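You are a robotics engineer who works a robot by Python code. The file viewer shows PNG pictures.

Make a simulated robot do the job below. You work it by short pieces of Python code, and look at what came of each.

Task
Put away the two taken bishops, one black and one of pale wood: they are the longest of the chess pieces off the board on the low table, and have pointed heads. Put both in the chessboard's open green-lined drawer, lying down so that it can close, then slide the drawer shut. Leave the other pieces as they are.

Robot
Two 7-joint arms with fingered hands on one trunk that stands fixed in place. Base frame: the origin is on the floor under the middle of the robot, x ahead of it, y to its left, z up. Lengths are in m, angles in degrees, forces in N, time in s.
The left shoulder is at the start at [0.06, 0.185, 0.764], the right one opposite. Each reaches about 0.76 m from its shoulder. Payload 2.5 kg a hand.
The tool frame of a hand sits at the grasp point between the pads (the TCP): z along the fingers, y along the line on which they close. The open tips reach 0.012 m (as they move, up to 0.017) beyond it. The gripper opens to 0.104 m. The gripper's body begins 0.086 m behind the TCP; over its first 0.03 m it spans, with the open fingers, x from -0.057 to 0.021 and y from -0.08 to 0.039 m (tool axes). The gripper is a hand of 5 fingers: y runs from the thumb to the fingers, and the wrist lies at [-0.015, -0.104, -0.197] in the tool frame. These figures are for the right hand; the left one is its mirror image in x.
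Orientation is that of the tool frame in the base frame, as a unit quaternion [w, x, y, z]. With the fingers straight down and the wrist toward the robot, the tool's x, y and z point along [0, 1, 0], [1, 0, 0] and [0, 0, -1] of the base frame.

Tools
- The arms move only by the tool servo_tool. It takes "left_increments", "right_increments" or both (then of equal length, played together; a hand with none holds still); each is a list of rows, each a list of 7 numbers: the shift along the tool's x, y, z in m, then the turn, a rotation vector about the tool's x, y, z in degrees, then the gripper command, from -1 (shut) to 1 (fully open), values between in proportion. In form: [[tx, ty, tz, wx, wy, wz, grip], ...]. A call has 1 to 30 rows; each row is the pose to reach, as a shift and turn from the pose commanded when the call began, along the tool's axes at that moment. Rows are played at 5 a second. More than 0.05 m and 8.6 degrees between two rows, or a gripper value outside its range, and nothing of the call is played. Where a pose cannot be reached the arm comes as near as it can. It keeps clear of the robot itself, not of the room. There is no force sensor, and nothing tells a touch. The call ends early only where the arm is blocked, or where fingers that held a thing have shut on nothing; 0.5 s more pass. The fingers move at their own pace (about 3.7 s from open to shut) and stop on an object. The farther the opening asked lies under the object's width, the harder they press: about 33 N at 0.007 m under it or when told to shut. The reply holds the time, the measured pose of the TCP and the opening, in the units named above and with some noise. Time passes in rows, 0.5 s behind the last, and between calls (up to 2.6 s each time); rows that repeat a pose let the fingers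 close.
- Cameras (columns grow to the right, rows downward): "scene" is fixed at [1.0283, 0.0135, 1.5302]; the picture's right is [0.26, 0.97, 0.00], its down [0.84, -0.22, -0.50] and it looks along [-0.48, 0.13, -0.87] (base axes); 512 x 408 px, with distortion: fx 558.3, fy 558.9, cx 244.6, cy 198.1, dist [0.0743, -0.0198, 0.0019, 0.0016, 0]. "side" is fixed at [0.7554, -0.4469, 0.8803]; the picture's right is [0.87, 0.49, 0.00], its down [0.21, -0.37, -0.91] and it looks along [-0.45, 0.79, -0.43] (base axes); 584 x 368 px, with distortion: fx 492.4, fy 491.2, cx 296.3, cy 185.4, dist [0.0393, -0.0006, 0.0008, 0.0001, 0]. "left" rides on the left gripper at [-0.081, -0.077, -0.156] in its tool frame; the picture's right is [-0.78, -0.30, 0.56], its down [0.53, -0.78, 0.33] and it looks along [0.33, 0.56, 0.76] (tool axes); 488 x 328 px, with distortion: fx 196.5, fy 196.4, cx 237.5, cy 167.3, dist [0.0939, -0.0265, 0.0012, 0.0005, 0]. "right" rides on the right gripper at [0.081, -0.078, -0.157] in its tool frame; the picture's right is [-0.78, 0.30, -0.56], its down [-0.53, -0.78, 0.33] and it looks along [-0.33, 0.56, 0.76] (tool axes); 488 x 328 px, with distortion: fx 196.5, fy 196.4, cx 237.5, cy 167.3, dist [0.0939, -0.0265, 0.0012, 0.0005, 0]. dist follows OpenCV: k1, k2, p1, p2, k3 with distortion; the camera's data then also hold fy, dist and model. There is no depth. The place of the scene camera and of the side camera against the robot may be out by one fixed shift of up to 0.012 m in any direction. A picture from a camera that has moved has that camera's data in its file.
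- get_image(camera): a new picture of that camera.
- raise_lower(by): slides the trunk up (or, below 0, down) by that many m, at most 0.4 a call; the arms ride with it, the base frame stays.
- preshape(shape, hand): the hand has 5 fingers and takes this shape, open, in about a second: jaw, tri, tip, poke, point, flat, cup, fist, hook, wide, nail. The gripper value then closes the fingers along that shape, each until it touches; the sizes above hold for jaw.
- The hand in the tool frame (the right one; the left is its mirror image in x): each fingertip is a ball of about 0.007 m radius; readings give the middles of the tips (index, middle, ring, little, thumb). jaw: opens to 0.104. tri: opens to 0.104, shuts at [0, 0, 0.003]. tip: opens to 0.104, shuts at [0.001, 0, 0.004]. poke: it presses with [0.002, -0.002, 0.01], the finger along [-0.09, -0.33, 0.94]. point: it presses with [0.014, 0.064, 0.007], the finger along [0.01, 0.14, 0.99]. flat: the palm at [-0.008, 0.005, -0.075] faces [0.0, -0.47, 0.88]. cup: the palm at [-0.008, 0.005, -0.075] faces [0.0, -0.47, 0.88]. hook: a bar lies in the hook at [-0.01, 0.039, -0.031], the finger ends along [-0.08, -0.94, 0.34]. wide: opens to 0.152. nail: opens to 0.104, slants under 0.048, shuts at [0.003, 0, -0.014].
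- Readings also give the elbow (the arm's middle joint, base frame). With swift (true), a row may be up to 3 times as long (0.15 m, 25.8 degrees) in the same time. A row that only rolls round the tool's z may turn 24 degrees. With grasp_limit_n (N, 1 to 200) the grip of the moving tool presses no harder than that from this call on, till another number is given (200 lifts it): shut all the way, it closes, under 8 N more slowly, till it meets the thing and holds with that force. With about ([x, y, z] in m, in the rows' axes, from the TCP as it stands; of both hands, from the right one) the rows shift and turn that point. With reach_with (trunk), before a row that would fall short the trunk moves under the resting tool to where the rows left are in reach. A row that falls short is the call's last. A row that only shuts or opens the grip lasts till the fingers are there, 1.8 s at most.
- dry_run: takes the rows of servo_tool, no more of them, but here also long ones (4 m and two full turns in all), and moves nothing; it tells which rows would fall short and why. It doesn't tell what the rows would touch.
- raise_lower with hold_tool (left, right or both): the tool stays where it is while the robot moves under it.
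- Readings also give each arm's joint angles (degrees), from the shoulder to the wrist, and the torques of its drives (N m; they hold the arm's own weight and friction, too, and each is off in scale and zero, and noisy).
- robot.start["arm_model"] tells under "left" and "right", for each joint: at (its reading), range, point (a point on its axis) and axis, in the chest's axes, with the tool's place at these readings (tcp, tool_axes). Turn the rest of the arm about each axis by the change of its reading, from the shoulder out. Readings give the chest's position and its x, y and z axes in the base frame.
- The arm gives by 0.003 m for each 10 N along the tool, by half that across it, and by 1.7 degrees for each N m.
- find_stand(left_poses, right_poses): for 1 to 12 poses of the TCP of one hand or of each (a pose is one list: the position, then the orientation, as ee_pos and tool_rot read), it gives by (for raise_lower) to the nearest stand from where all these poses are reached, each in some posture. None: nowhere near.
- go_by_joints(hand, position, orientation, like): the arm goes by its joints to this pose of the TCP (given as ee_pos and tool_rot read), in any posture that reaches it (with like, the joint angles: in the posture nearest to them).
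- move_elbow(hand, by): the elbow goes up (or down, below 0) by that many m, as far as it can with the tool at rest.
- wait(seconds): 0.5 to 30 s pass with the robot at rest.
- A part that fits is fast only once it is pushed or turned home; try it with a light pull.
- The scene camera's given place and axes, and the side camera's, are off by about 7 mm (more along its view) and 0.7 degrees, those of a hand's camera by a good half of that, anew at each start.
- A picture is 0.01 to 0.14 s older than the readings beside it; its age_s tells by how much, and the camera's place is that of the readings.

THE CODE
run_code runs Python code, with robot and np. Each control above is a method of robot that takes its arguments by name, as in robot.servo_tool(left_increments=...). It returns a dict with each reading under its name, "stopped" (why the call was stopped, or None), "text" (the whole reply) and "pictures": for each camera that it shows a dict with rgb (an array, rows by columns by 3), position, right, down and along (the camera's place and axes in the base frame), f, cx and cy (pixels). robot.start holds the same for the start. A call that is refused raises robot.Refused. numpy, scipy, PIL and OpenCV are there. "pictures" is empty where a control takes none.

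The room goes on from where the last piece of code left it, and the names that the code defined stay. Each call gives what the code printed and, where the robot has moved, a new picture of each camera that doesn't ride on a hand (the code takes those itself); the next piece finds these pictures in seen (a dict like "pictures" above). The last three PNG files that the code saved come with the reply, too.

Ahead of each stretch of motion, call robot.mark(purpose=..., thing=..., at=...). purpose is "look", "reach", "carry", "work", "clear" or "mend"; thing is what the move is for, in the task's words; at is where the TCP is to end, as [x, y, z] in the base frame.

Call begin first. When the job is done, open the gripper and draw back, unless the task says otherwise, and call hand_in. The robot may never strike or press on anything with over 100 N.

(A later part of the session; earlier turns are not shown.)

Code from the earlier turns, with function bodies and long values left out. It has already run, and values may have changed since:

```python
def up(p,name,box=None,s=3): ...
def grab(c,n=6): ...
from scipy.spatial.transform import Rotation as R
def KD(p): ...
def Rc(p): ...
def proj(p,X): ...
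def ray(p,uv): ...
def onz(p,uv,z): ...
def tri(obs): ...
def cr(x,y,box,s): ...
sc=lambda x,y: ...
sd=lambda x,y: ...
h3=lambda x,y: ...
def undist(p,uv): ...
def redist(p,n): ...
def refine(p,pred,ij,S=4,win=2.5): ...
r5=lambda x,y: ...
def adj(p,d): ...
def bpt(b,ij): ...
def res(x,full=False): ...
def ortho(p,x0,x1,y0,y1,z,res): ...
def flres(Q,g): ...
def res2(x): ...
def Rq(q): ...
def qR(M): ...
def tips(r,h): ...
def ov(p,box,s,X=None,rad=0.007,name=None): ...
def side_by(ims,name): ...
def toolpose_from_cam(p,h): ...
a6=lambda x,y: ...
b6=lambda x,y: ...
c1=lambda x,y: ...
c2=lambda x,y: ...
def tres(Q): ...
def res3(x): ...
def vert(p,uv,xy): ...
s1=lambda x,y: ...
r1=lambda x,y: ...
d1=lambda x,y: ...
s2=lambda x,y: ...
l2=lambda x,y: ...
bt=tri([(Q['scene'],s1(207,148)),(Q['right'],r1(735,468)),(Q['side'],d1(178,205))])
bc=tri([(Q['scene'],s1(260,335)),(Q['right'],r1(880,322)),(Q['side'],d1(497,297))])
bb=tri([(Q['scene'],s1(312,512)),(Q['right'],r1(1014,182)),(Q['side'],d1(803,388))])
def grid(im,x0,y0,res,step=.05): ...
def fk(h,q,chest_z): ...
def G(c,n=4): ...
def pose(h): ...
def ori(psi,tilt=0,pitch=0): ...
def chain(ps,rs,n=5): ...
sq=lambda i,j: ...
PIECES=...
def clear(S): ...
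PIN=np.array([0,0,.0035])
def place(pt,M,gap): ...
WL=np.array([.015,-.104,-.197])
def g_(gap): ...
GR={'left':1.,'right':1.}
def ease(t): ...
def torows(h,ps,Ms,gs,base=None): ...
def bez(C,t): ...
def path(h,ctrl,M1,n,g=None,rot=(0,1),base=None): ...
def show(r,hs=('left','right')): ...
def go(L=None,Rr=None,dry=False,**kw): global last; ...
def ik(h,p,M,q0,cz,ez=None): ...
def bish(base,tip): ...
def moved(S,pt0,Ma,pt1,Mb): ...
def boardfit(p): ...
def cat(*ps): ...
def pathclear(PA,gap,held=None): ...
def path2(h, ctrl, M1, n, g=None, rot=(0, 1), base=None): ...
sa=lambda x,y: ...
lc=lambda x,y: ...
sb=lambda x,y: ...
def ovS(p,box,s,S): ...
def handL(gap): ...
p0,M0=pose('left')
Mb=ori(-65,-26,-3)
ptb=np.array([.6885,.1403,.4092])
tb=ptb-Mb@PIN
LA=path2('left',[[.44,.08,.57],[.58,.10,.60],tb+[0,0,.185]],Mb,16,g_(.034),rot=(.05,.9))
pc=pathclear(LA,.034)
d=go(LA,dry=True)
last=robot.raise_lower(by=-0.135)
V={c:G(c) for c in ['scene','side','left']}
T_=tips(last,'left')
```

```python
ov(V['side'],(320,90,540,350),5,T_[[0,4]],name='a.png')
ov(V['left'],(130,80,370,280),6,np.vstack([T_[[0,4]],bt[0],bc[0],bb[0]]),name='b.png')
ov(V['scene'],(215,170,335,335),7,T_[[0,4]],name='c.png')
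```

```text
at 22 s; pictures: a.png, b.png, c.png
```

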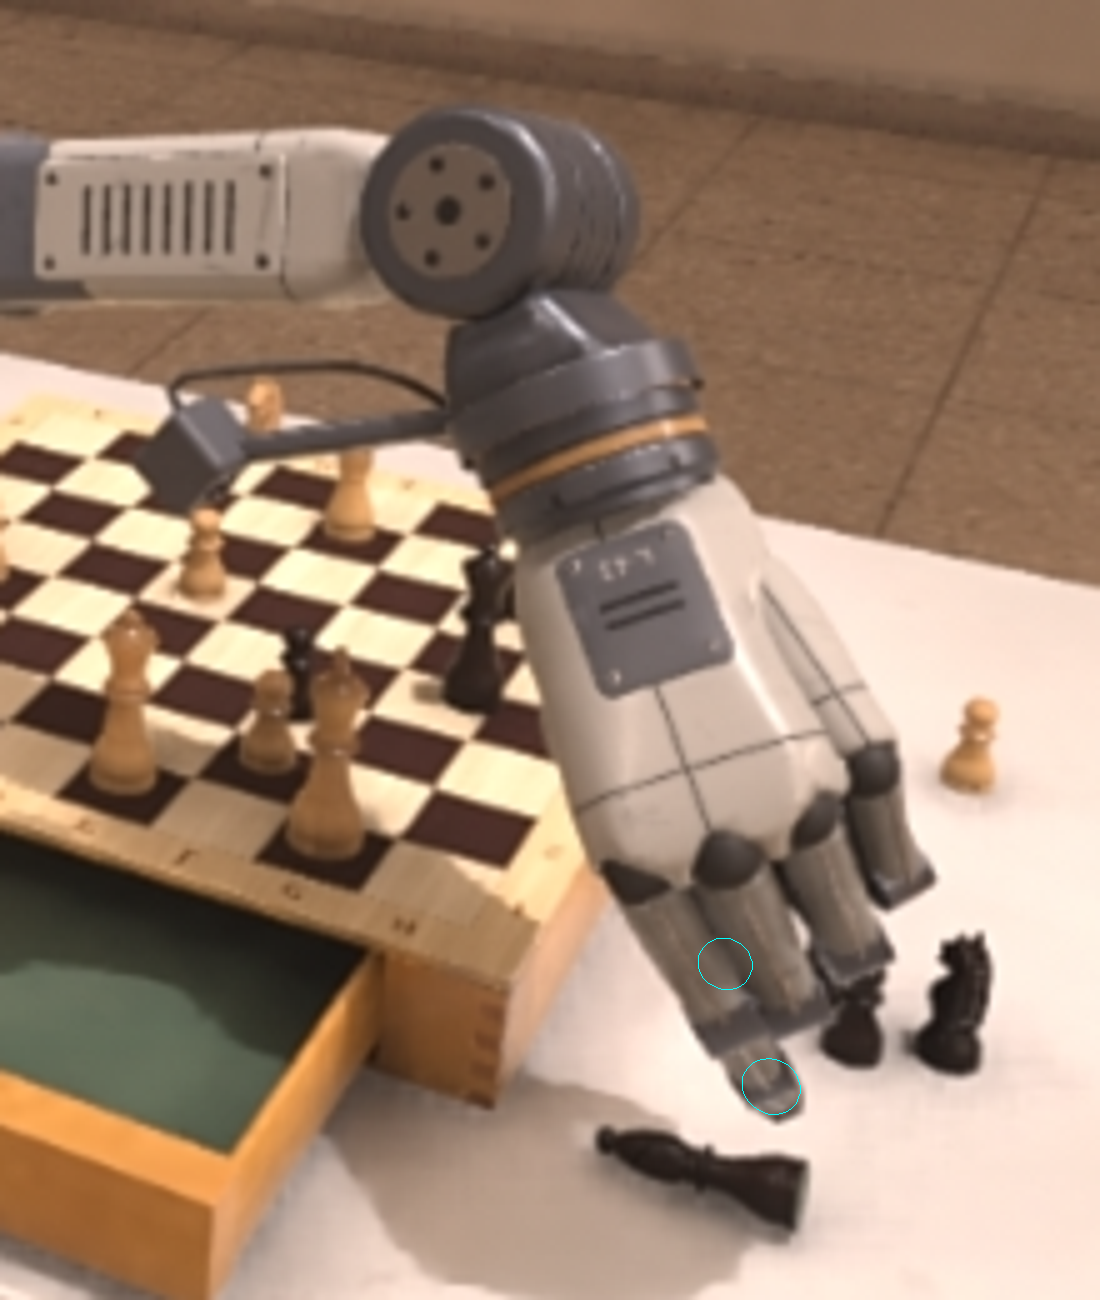

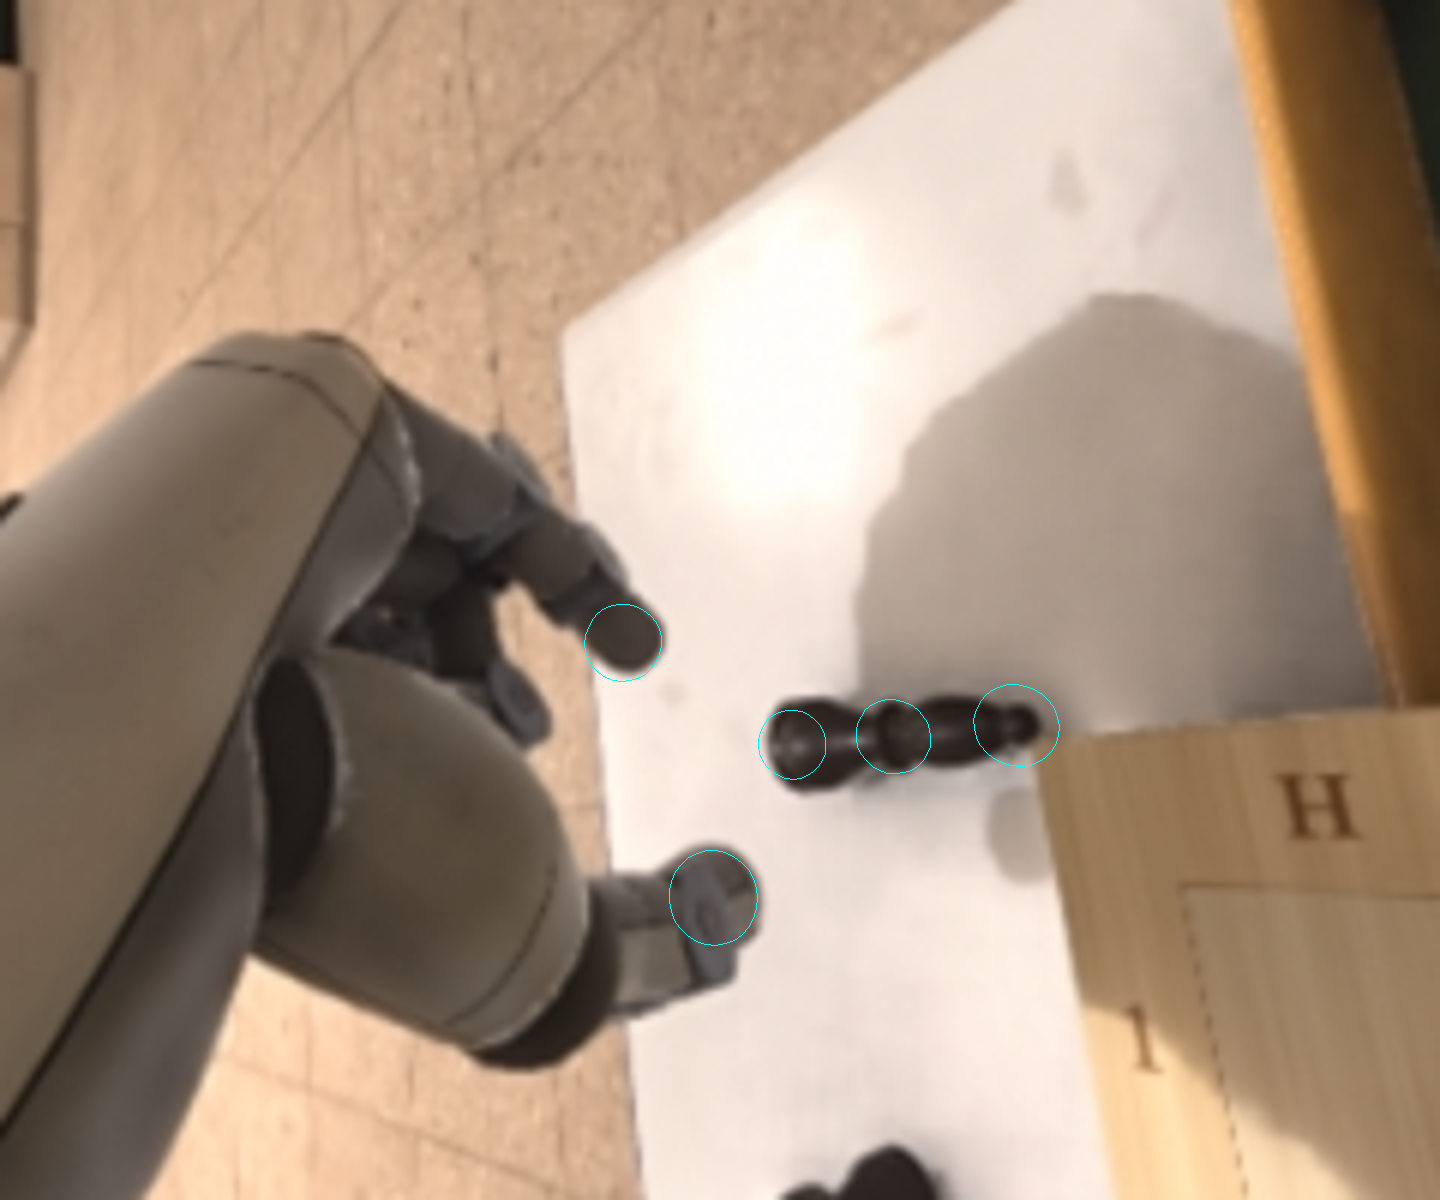

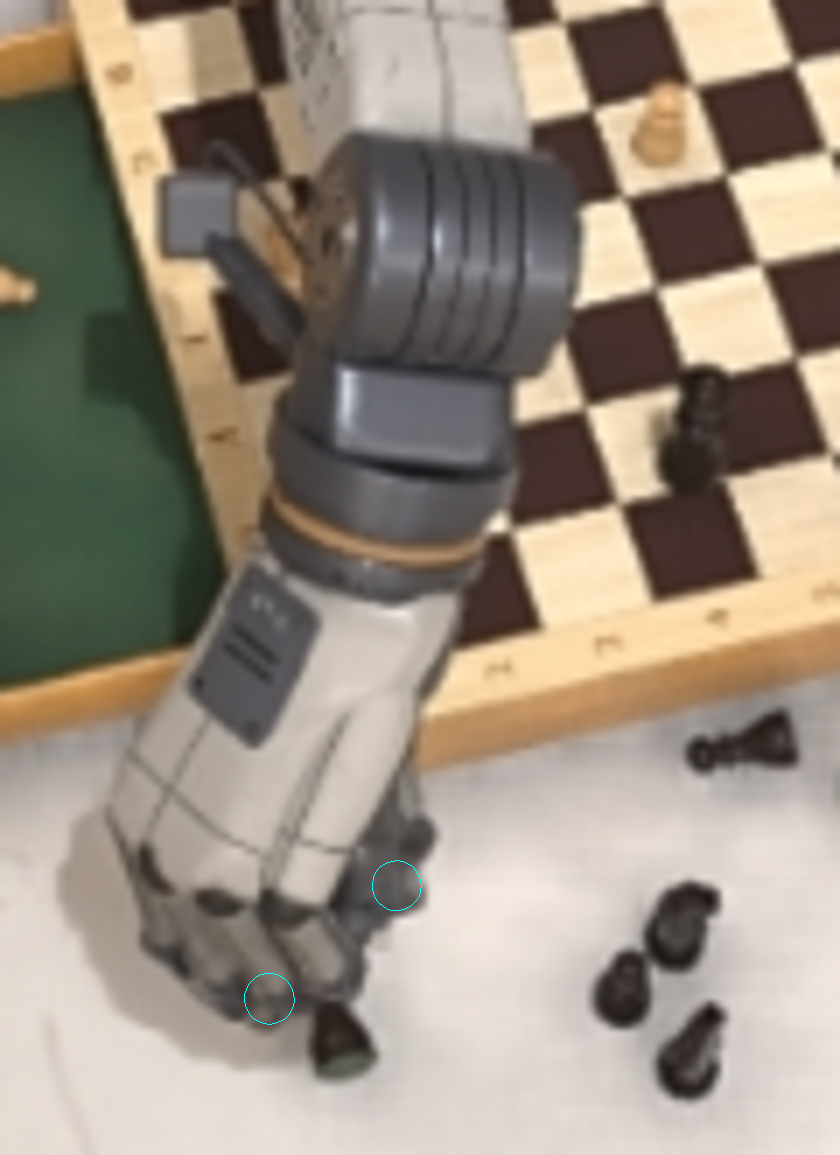

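```python
ptb=np.array([.6885,.1400,.4090]); tb=ptb-Mb@PIN
LA=cat(path('left',[tb],Mb,7),([tb,tb],[Mb,Mb],[GR['left'],-1]))
d=go(LA,dry=True); assert 'every row' in d['text']
robot.mark(purpose='reach',thing='black bishop',at=list(map(float,tb)))
go(LA,grasp_limit_n=6); print(tb)
V={c:G(c) for c in ['scene','side','left']}
T_=tips(last,'left'); print(T_[[0,4]])
ov(V['side'],(320,120,540,360),5,name='a.png')
ov(V['left'],(170,130,330,270),8,name='b.png')
```

```text
every row is in reach
left fingertips at the last pose, as now bent (base frame): [[0.699, 0.118, 0.407], [0.676, 0.135, 0.458], [0.684, 0.142, 0.473], [0.69, 0.145, 0.484], [0.678, 0.163, 0.411]]
t 25.6 stopped None chest [0.0004, 0.0006, 0.6279]
left [0.6883, 0.1388, 0.4128] [-0.073, 0.953, 0.202, 0.216] gap 0.0095 elbow [0.3225, 0.2224, 0.577]
  q [76.0, 10.4, -39.5, 29.6, 59.6, -60.8, -69.6] tq [10.39, 0.17, 1.02, 2.55, 0.25, 0.08, 0.01]
  tips [-0.0022, 0.011, 0.004] [-0.0001, -0.0121, 0.0026]
right [0.4096, -0.2196, 0.4652] [0.002, 0.522, 0.853, -0.002] gap 0.1036 elbow [0.127, -0.4478, 0.6227]
  q [82.3, 79.9, -73.7, 124.6, -98.2, 62.8, -160.2] tq [6.2, 0.32, 4.96, -0.88, -0.18, -0.68, -0.06]
  tips [0.0058, 0.0583, 0.0026] [-0.0002, -0.0595, 0.0019]
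[0.6872 0.1392 0.4121]
[[0.6926 0.1289 0.4077]
 [0.6842 0.1503 0.4111]]
at 26 s; pictures: scene, side, a.png, b.png
```

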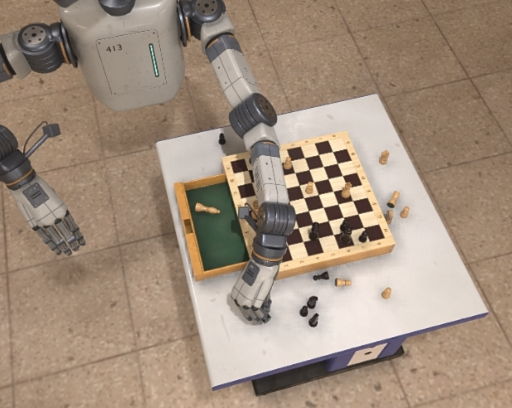

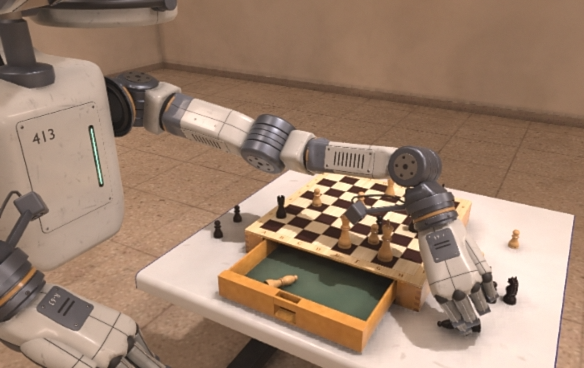

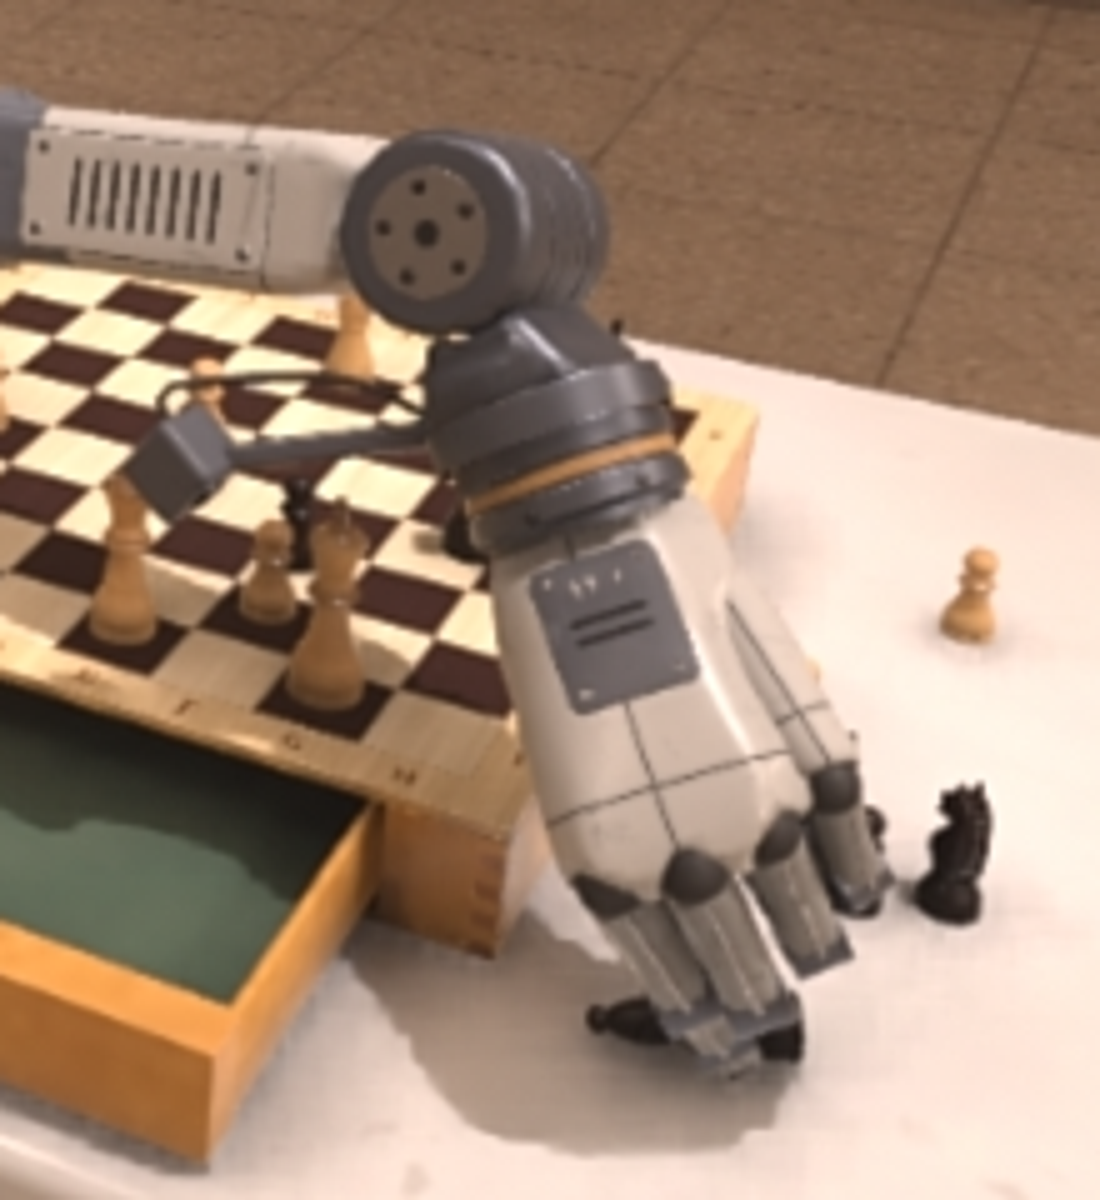

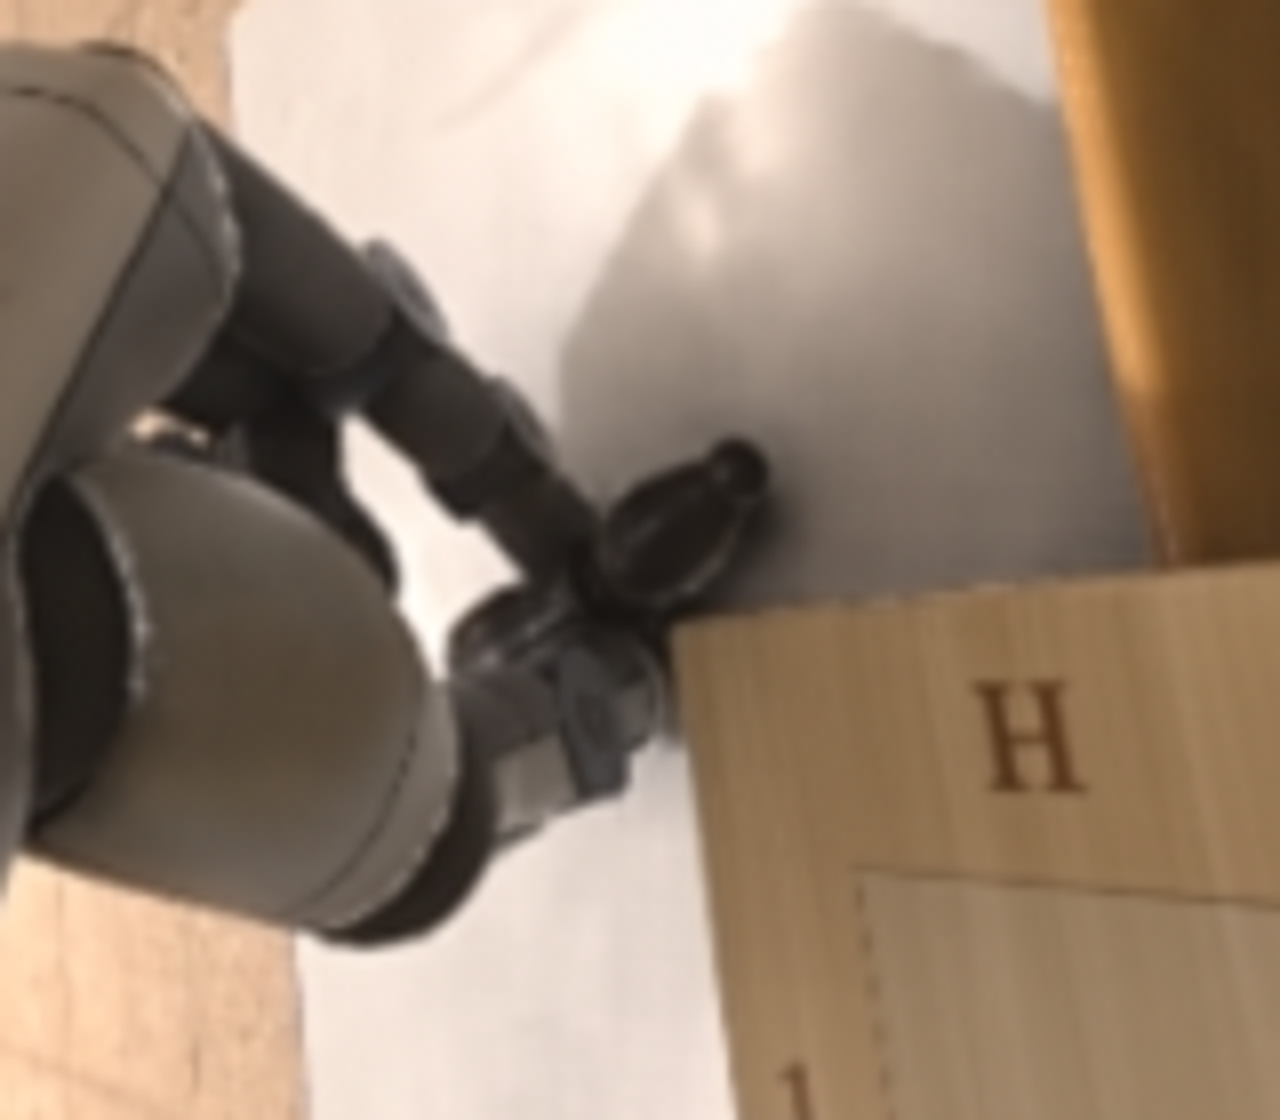

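```python
sa=lambda x,y:cr(x,y,(320,120),5); lc=lambda x,y:cr(x,y,(170,130),8)
tipB=tri([(V['side'],sa(598,1018)),(V['left'],lc(740,465))]); print(tipB)
robot.mark(purpose='carry',thing='black bishop',at=[0.52,0.095,0.421])
last=robot.raise_lower(by=0.115); show(last)
V={c:G(c) for c in ['scene','side','left']}
ov(V['side'],(400,150,560,290),7,name='a.png')
ov(V['left'],(170,130,330,270),7,name='b.png')
```

```text
(array([0.6589, 0.1268, 0.4053]), [array([-0.2,  0.1]), array([-0.2,  0.2])])
t 27.5 stopped None chest [-0.0003, -0.0001, 0.7452]
left [0.6873, 0.1381, 0.5262] [-0.075, 0.953, 0.202, 0.215] gap 0.007 elbow [0.3224, 0.2194, 0.6923]
  q [75.7, 10.3, -39.1, 29.6, 59.1, -60.8, -69.7] tq [12.95, 0.37, 1.55, 3.77, 0.43, 0.62, 0.01]
  tips [-0.0008, 0.0105, 0.0048] [-0.0008, -0.0119, 0.003]
right [0.4097, -0.2193, 0.5796] [0.002, 0.521, 0.854, -0.002] gap 0.1036 elbow [0.1266, -0.4465, 0.7421]
  q [81.7, 79.8, -73.5, 124.5, -98.5, 62.5, -160.3] tq [6.77, 0.8, 5.28, -0.96, -0.1, -0.56, -0.1]
  tips [0.0058, 0.0583, 0.0026] [-0.0002, -0.0595, 0.0019]
at 27 s; pictures: scene, side, a.png, b.png
```

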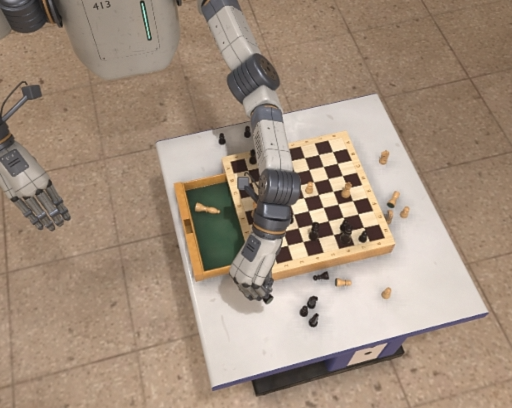

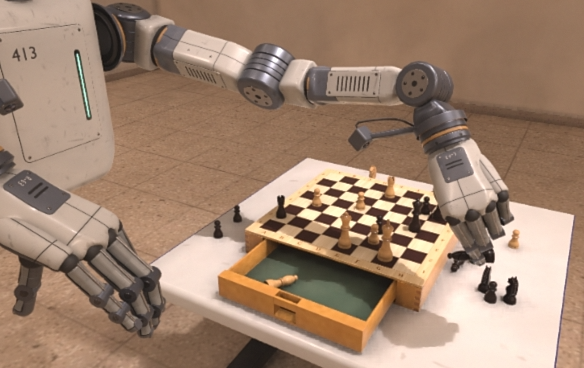

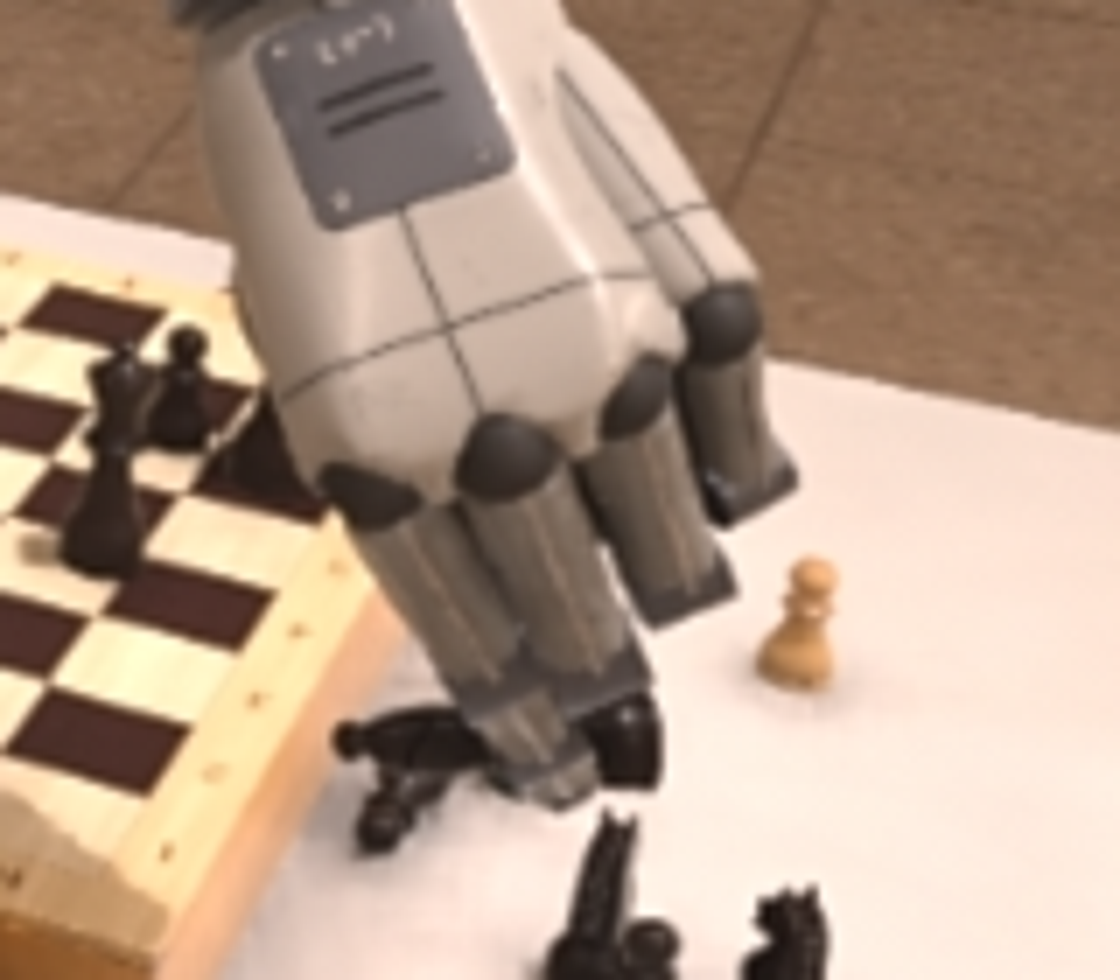

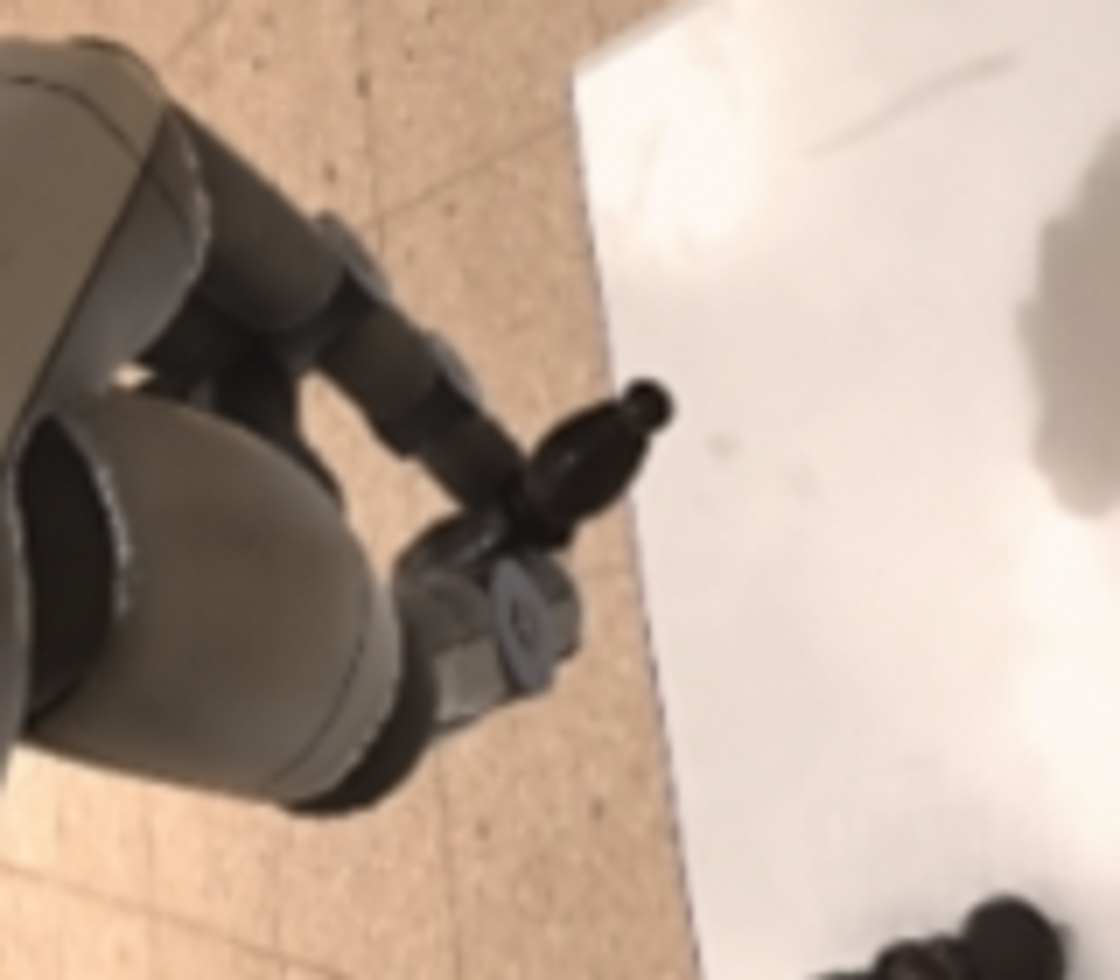

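```python
a_=(tipB[0]-np.array([.6885,.1396,.4080])); a_/=np.linalg.norm(a_)
SB=bish(tipB[0]-a_*.0527,tipB[0])
for psi in (-75,-65,-55,-45,-35,-25):
    M=ori(psi,-26,-1)
    best=max((clear(np.vstack([place([x_,y_,.417],M,.028),moved(SB,ptb,Mb,[x_,y_,.417],M)])).min(),x_,y_) for y_ in np.arange(.07,.125,.002) for x_ in (.51,.52,.53))
    _,x_,y_=best
    print(psi,np.round(best,4),np.round(1000*clear(np.vstack([place([x_,y_,.417],M,.028),moved(SB,ptb,Mb,[x_,y_,.417],M)]))))
```

```text
-75 [0.0042 0.53   0.104 ] [ 4.  5. 71. 27. 17.]
-65 [0.0054 0.53   0.106 ] [ 7.  5. 70. 28. 24.]
-55 [0.0073 0.53   0.108 ] [ 8.  7. 70. 26. 32.]
-45 [0.0104 0.53   0.11  ] [11. 10. 71. 22. 41.]
-35 [0.013 0.53  0.11 ] [15. 13. 73. 18. 44.]
-25 [0.0149 0.52   0.108 ] [16. 15. 79. 24. 46.]
at 27 s; pictures: none, as the robot has not moved
```

```python
Me=ori(-40,-26,-1); te=np.array([.522,.110,0])-Me@PIN; te[2]=.422
LA=path2('left',[[.62,.11,.535],te+[0,-.004,.125],te+[0,0,.10],te+[0,0,.06],te],Me,18,rot=(0,.7))
pc=pathclear(LA,.009,(SB,ptb,Mb)); print(pc)
d=go(LA,dry=True)
assert 'every row' in d['text'] and pc.min()>8
robot.mark(purpose='carry',thing='black bishop',at=list(map(float,te)))
go(LA); print(te)
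V={c:G(c) for c in ['scene','side','left']}
ov(V['side'],(210,150,430,360),5,name='a.png')
ov(V['left'],(150,100,400,328),5,name='b.png')
```

```text
[[78 77 77 76 77 76 77 78 75 68 53 35 22 16 16 16 15 15]
 [93 90 85 78 71 62 54 49 47 44 46 47 47 46 46 46 46 46]]
every row is in reach
left fingertips at the last pose, as now bent (base frame): [[0.53, 0.104, 0.419], [0.51, 0.099, 0.476], [0.515, 0.109, 0.49], [0.519, 0.116, 0.5], [0.513, 0.118, 0.42]]
t 31.4 stopped None chest [-0.0003, -0.0001, 0.7454]
left [0.5218, 0.1101, 0.4236] [-0.103, 0.883, 0.411, 0.201] gap 0.0065 elbow [0.2221, 0.3049, 0.5611]
  q [37.9, 29.2, -49.2, 100.6, 19.3, -70.4, 2.2] tq [7.64, 0.59, 3.4, 3.14, -0.43, 0.6, -0.06]
  tips [-0.0008, 0.0105, 0.0048] [0.0003, -0.0121, 0.0027]
right [0.4089, -0.2198, 0.5792] [0.002, 0.522, 0.853, -0.002] gap 0.1036 elbow [0.1266, -0.4465, 0.7421]
  q [81.8, 79.8, -73.4, 124.5, -98.4, 62.6, -160.3] tq [6.26, 0.36, 4.95, -0.9, -0.18, -0.68, -0.07]
  tips [0.0058, 0.0583, 0.0026] [-0.0002, -0.0595, 0.0019]
[0.5211 0.1088 0.422 ]
at 31 s; pictures: scene, side, a.png, b.png
```

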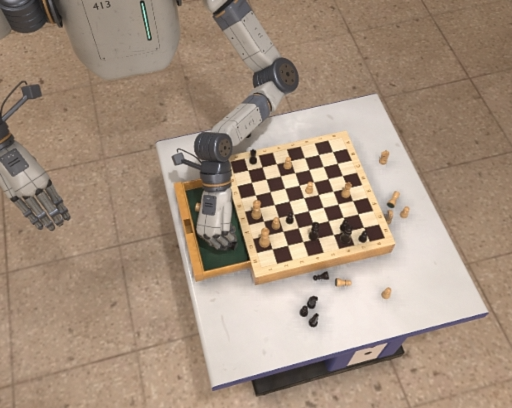

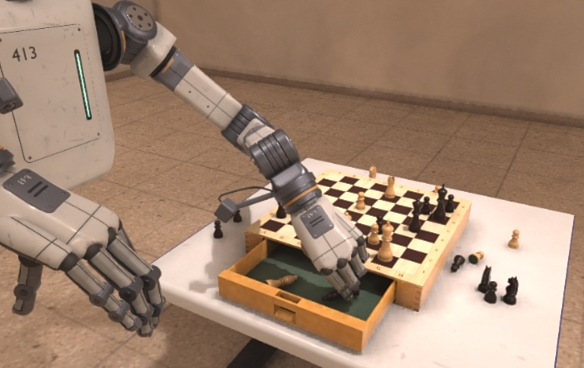

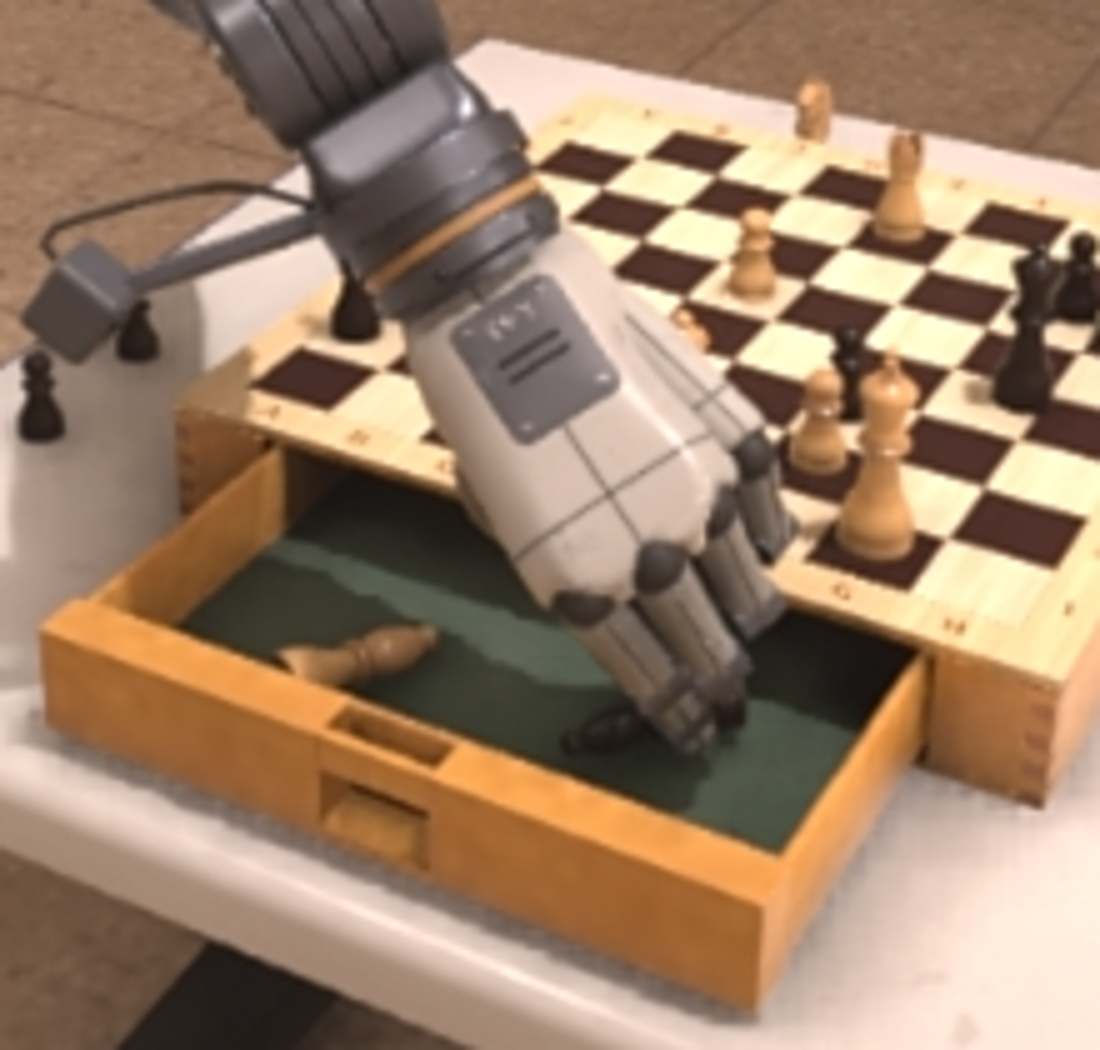

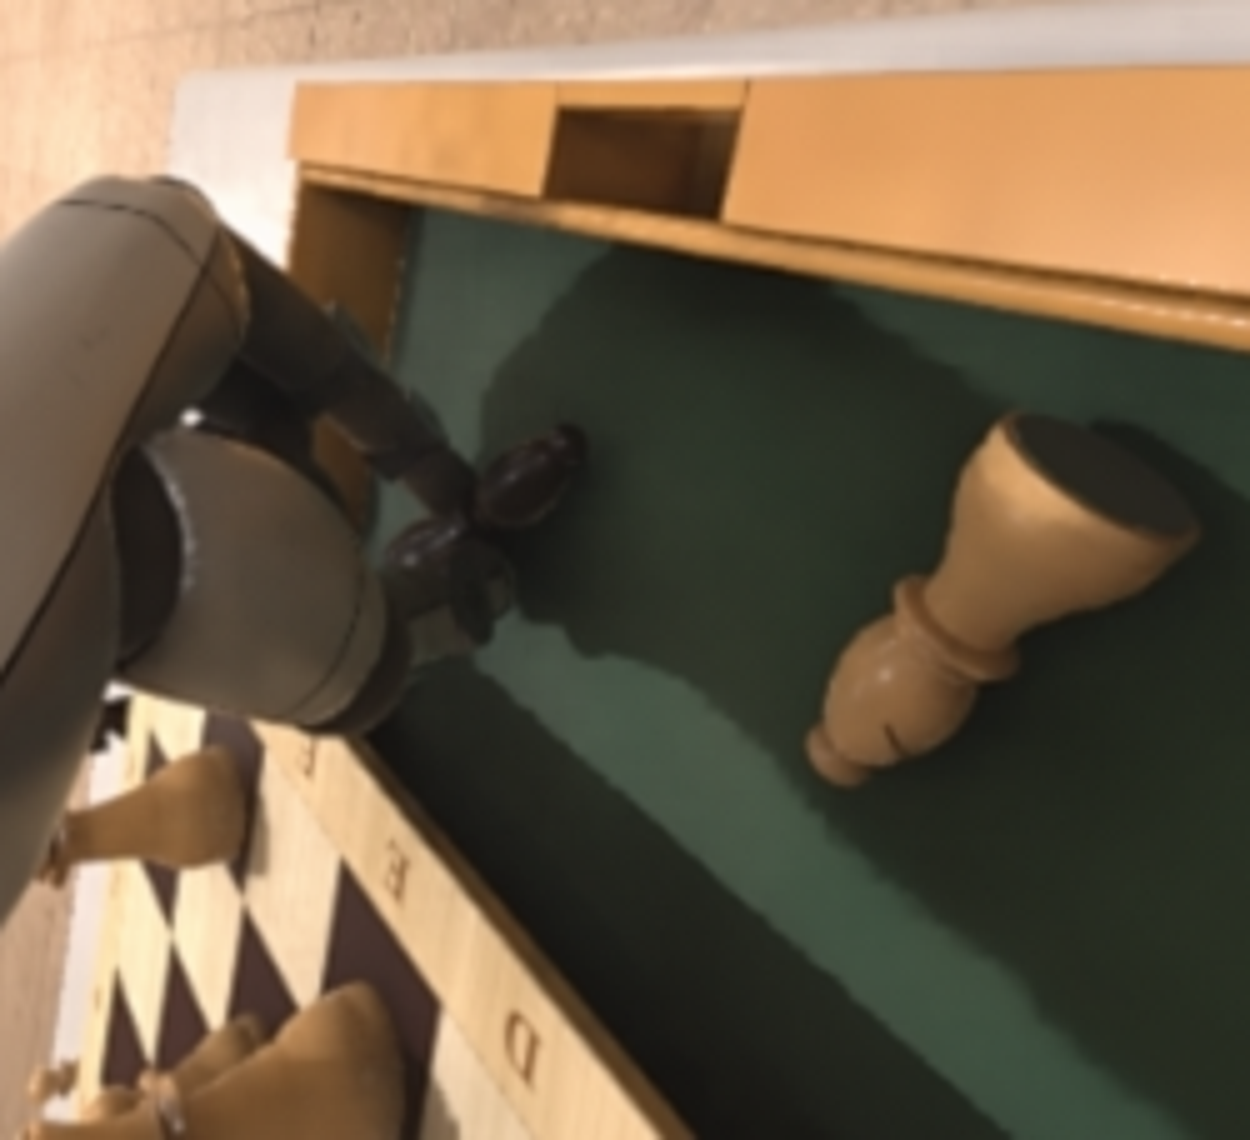

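```python
p0,M0=pose('left'); g=g_(.028)
park=np.array([.44,.36,.63])
b0=(p0-[0,0,.001],M0)
LA=cat(([b0[0]],[M0],[-1]),([b0[0]],[M0],[g]),path2('left',[p0+[0,-.003,.10],p0+[0,0,.19],[.49,.16,.64],park],ori(-15,-5),17,g,rot=(.3,1),base=b0))
LA=tuple(a[1:] for a in LA); LA[0][0]=p0.copy()
pc=pathclear(LA,.028); print(pc)
Mp=R.from_euler('x',5,degrees=True).as_matrix()@ori(42)
print(Mp@[0,0,-1])
IT=np.array([.006,.0585,.003])
pre=np.array([.435,.0270-.007-.015,.428])-Mp@IT; end=np.array([.4367,.1472-.007,.428])-Mp@IT
pr,Mr=pose('right')
RA=cat(([pr]*4,[Mr]*4,[1]*4),path2('right',[[.41,-.17,.47],pre+[0,-.05,0],pre],Mp,14,rot=(.15,1)))
print(len(LA[0]),len(RA[0]))
d=go(LA,RA,dry=True)
go(None,cat(RA,([end],[Mp],[1])),dry=True)
```

```text
[[ 12  12  13  15  28  52  82 114 142 160 169 173 174 174 174 173 173 173]
 [ 43  43  43  43  43  43  47  62  81  98 107 118 130 134 135 131 128 128]]
[ 0.     -0.0872  0.9962]
18 18
every row is in reach
left fingertips at the last pose, as now bent (base frame): [[0.45, 0.357, 0.625], [0.439, 0.364, 0.684], [0.44, 0.38, 0.693], [0.442, 0.391, 0.7], [0.429, 0.363, 0.626]]
right fingertips at the last pose, as now bent (base frame): [[0.436, 0.005, 0.429], [0.448, -0.007, 0.427], [0.459, -0.02, 0.43], [0.468, -0.034, 0.448], [0.353, -0.077, 0.423]]
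every row is in reach
right fingertips at the last pose, as now bent (base frame): [[0.438, 0.14, 0.429], [0.45, 0.128, 0.427], [0.461, 0.115, 0.43], [0.47, 0.101, 0.448], [0.355, 0.058, 0.423]]
at 31 s; pictures: scene, side
```

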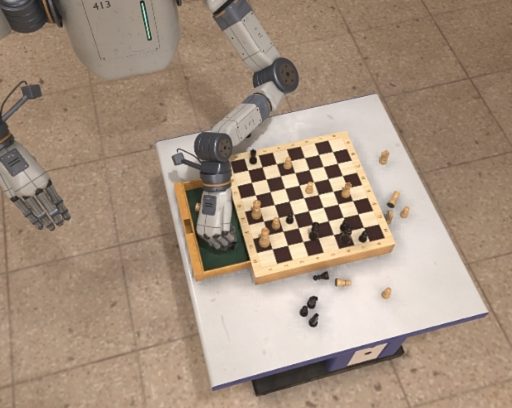

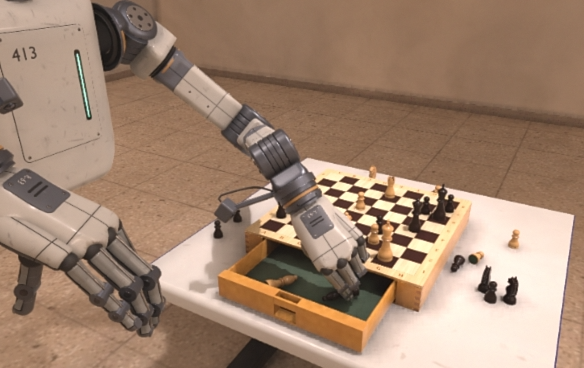

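```python
robot.mark(purpose='clear',thing='black bishop',at=list(map(float,park)))
LA=cat(([p0],[M0],[g]),path2('left',[p0+[0,-.003,.10],p0+[0,0,.19],[.49,.16,.64],park],ori(-15,-5),15,g,rot=(.3,1)))
go(LA)
assert last['stopped'] is None
robot.mark(purpose='reach',thing='drawer',at=list(map(float,pre)))
go(None,path2('right',[[.41,-.17,.47],pre+[0,-.05,0],pre],Mp,12,rot=(.15,1)))
V={c:G(c) for c in ['scene','side','right']}
T_=tips(last,'right'); print(T_)
ov(V['side'],(150,150,430,368),5,T_,name='a.png')
ov(V['right'],(0,40,330,328),4,T_[[0,4]],name='b.png')
ov(V['scene'],(140,150,290,300),6,name='c.png')
```

```text
t 35.9 stopped None chest [-0.0003, -0.0001, 0.7454]
left [0.4413, 0.361, 0.6293] [-0.026, 0.793, 0.608, 0.035] gap 0.0277 elbow [0.1583, 0.4182, 0.6451]
  q [35.7, 59.4, 4.0, 105.2, 65.9, -98.8, -2.9] tq [6.51, 5.96, 3.17, 1.79, -0.08, 0.65, 0.0]
  tips [-0.0001, 0.0205, 0.0042] [0.0002, -0.0217, 0.0032]
right [0.4089, -0.2199, 0.5792] [0.002, 0.522, 0.853, -0.002] gap 0.1036 elbow [0.1266, -0.4465, 0.7421]
  q [81.8, 79.8, -73.4, 124.5, -98.4, 62.6, -160.3] tq [6.36, -0.21, 5.05, -0.86, -0.18, -0.63, -0.05]
  tips [0.0058, 0.0583, 0.0026] [-0.0002, -0.0595, 0.0019]
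t 38.8 stopped None chest [-0.0003, -0.0001, 0.745]
left [0.4411, 0.3609, 0.6292] [-0.026, 0.793, 0.608, 0.035] gap 0.0277 elbow [0.1583, 0.4182, 0.6451]
  q [35.8, 59.4, 4.0, 105.3, 65.9, -98.8, -2.8] tq [6.0, 5.75, 3.46, 1.55, 0.01, 0.72, -0.04]
  tips [-0.0001, 0.0205, 0.0042] [0.0002, -0.0217, 0.0032]
right [0.3976, -0.0381, 0.4283] [-0.019, 0.407, 0.912, 0.04] gap 0.1036 elbow [0.2296, -0.3744, 0.6529]
  q [61.4, 48.7, -85.9, 119.5, -136.3, 48.5, -140.2] tq [8.5, 0.3, 4.77, 1.07, -0.22, -0.7, -0.11]
  tips [0.0058, 0.0583, 0.0026] [-0.0002, -0.0595, 0.0019]
[[ 0.4371  0.0052  0.4295]
 [ 0.4489 -0.0063  0.4273]
 [ 0.4603 -0.0202  0.4299]
 [ 0.4681 -0.0339  0.4477]
 [ 0.3534 -0.0777  0.423 ]]
at 39 s; pictures: scene, side, a.png, b.png, c.png
```

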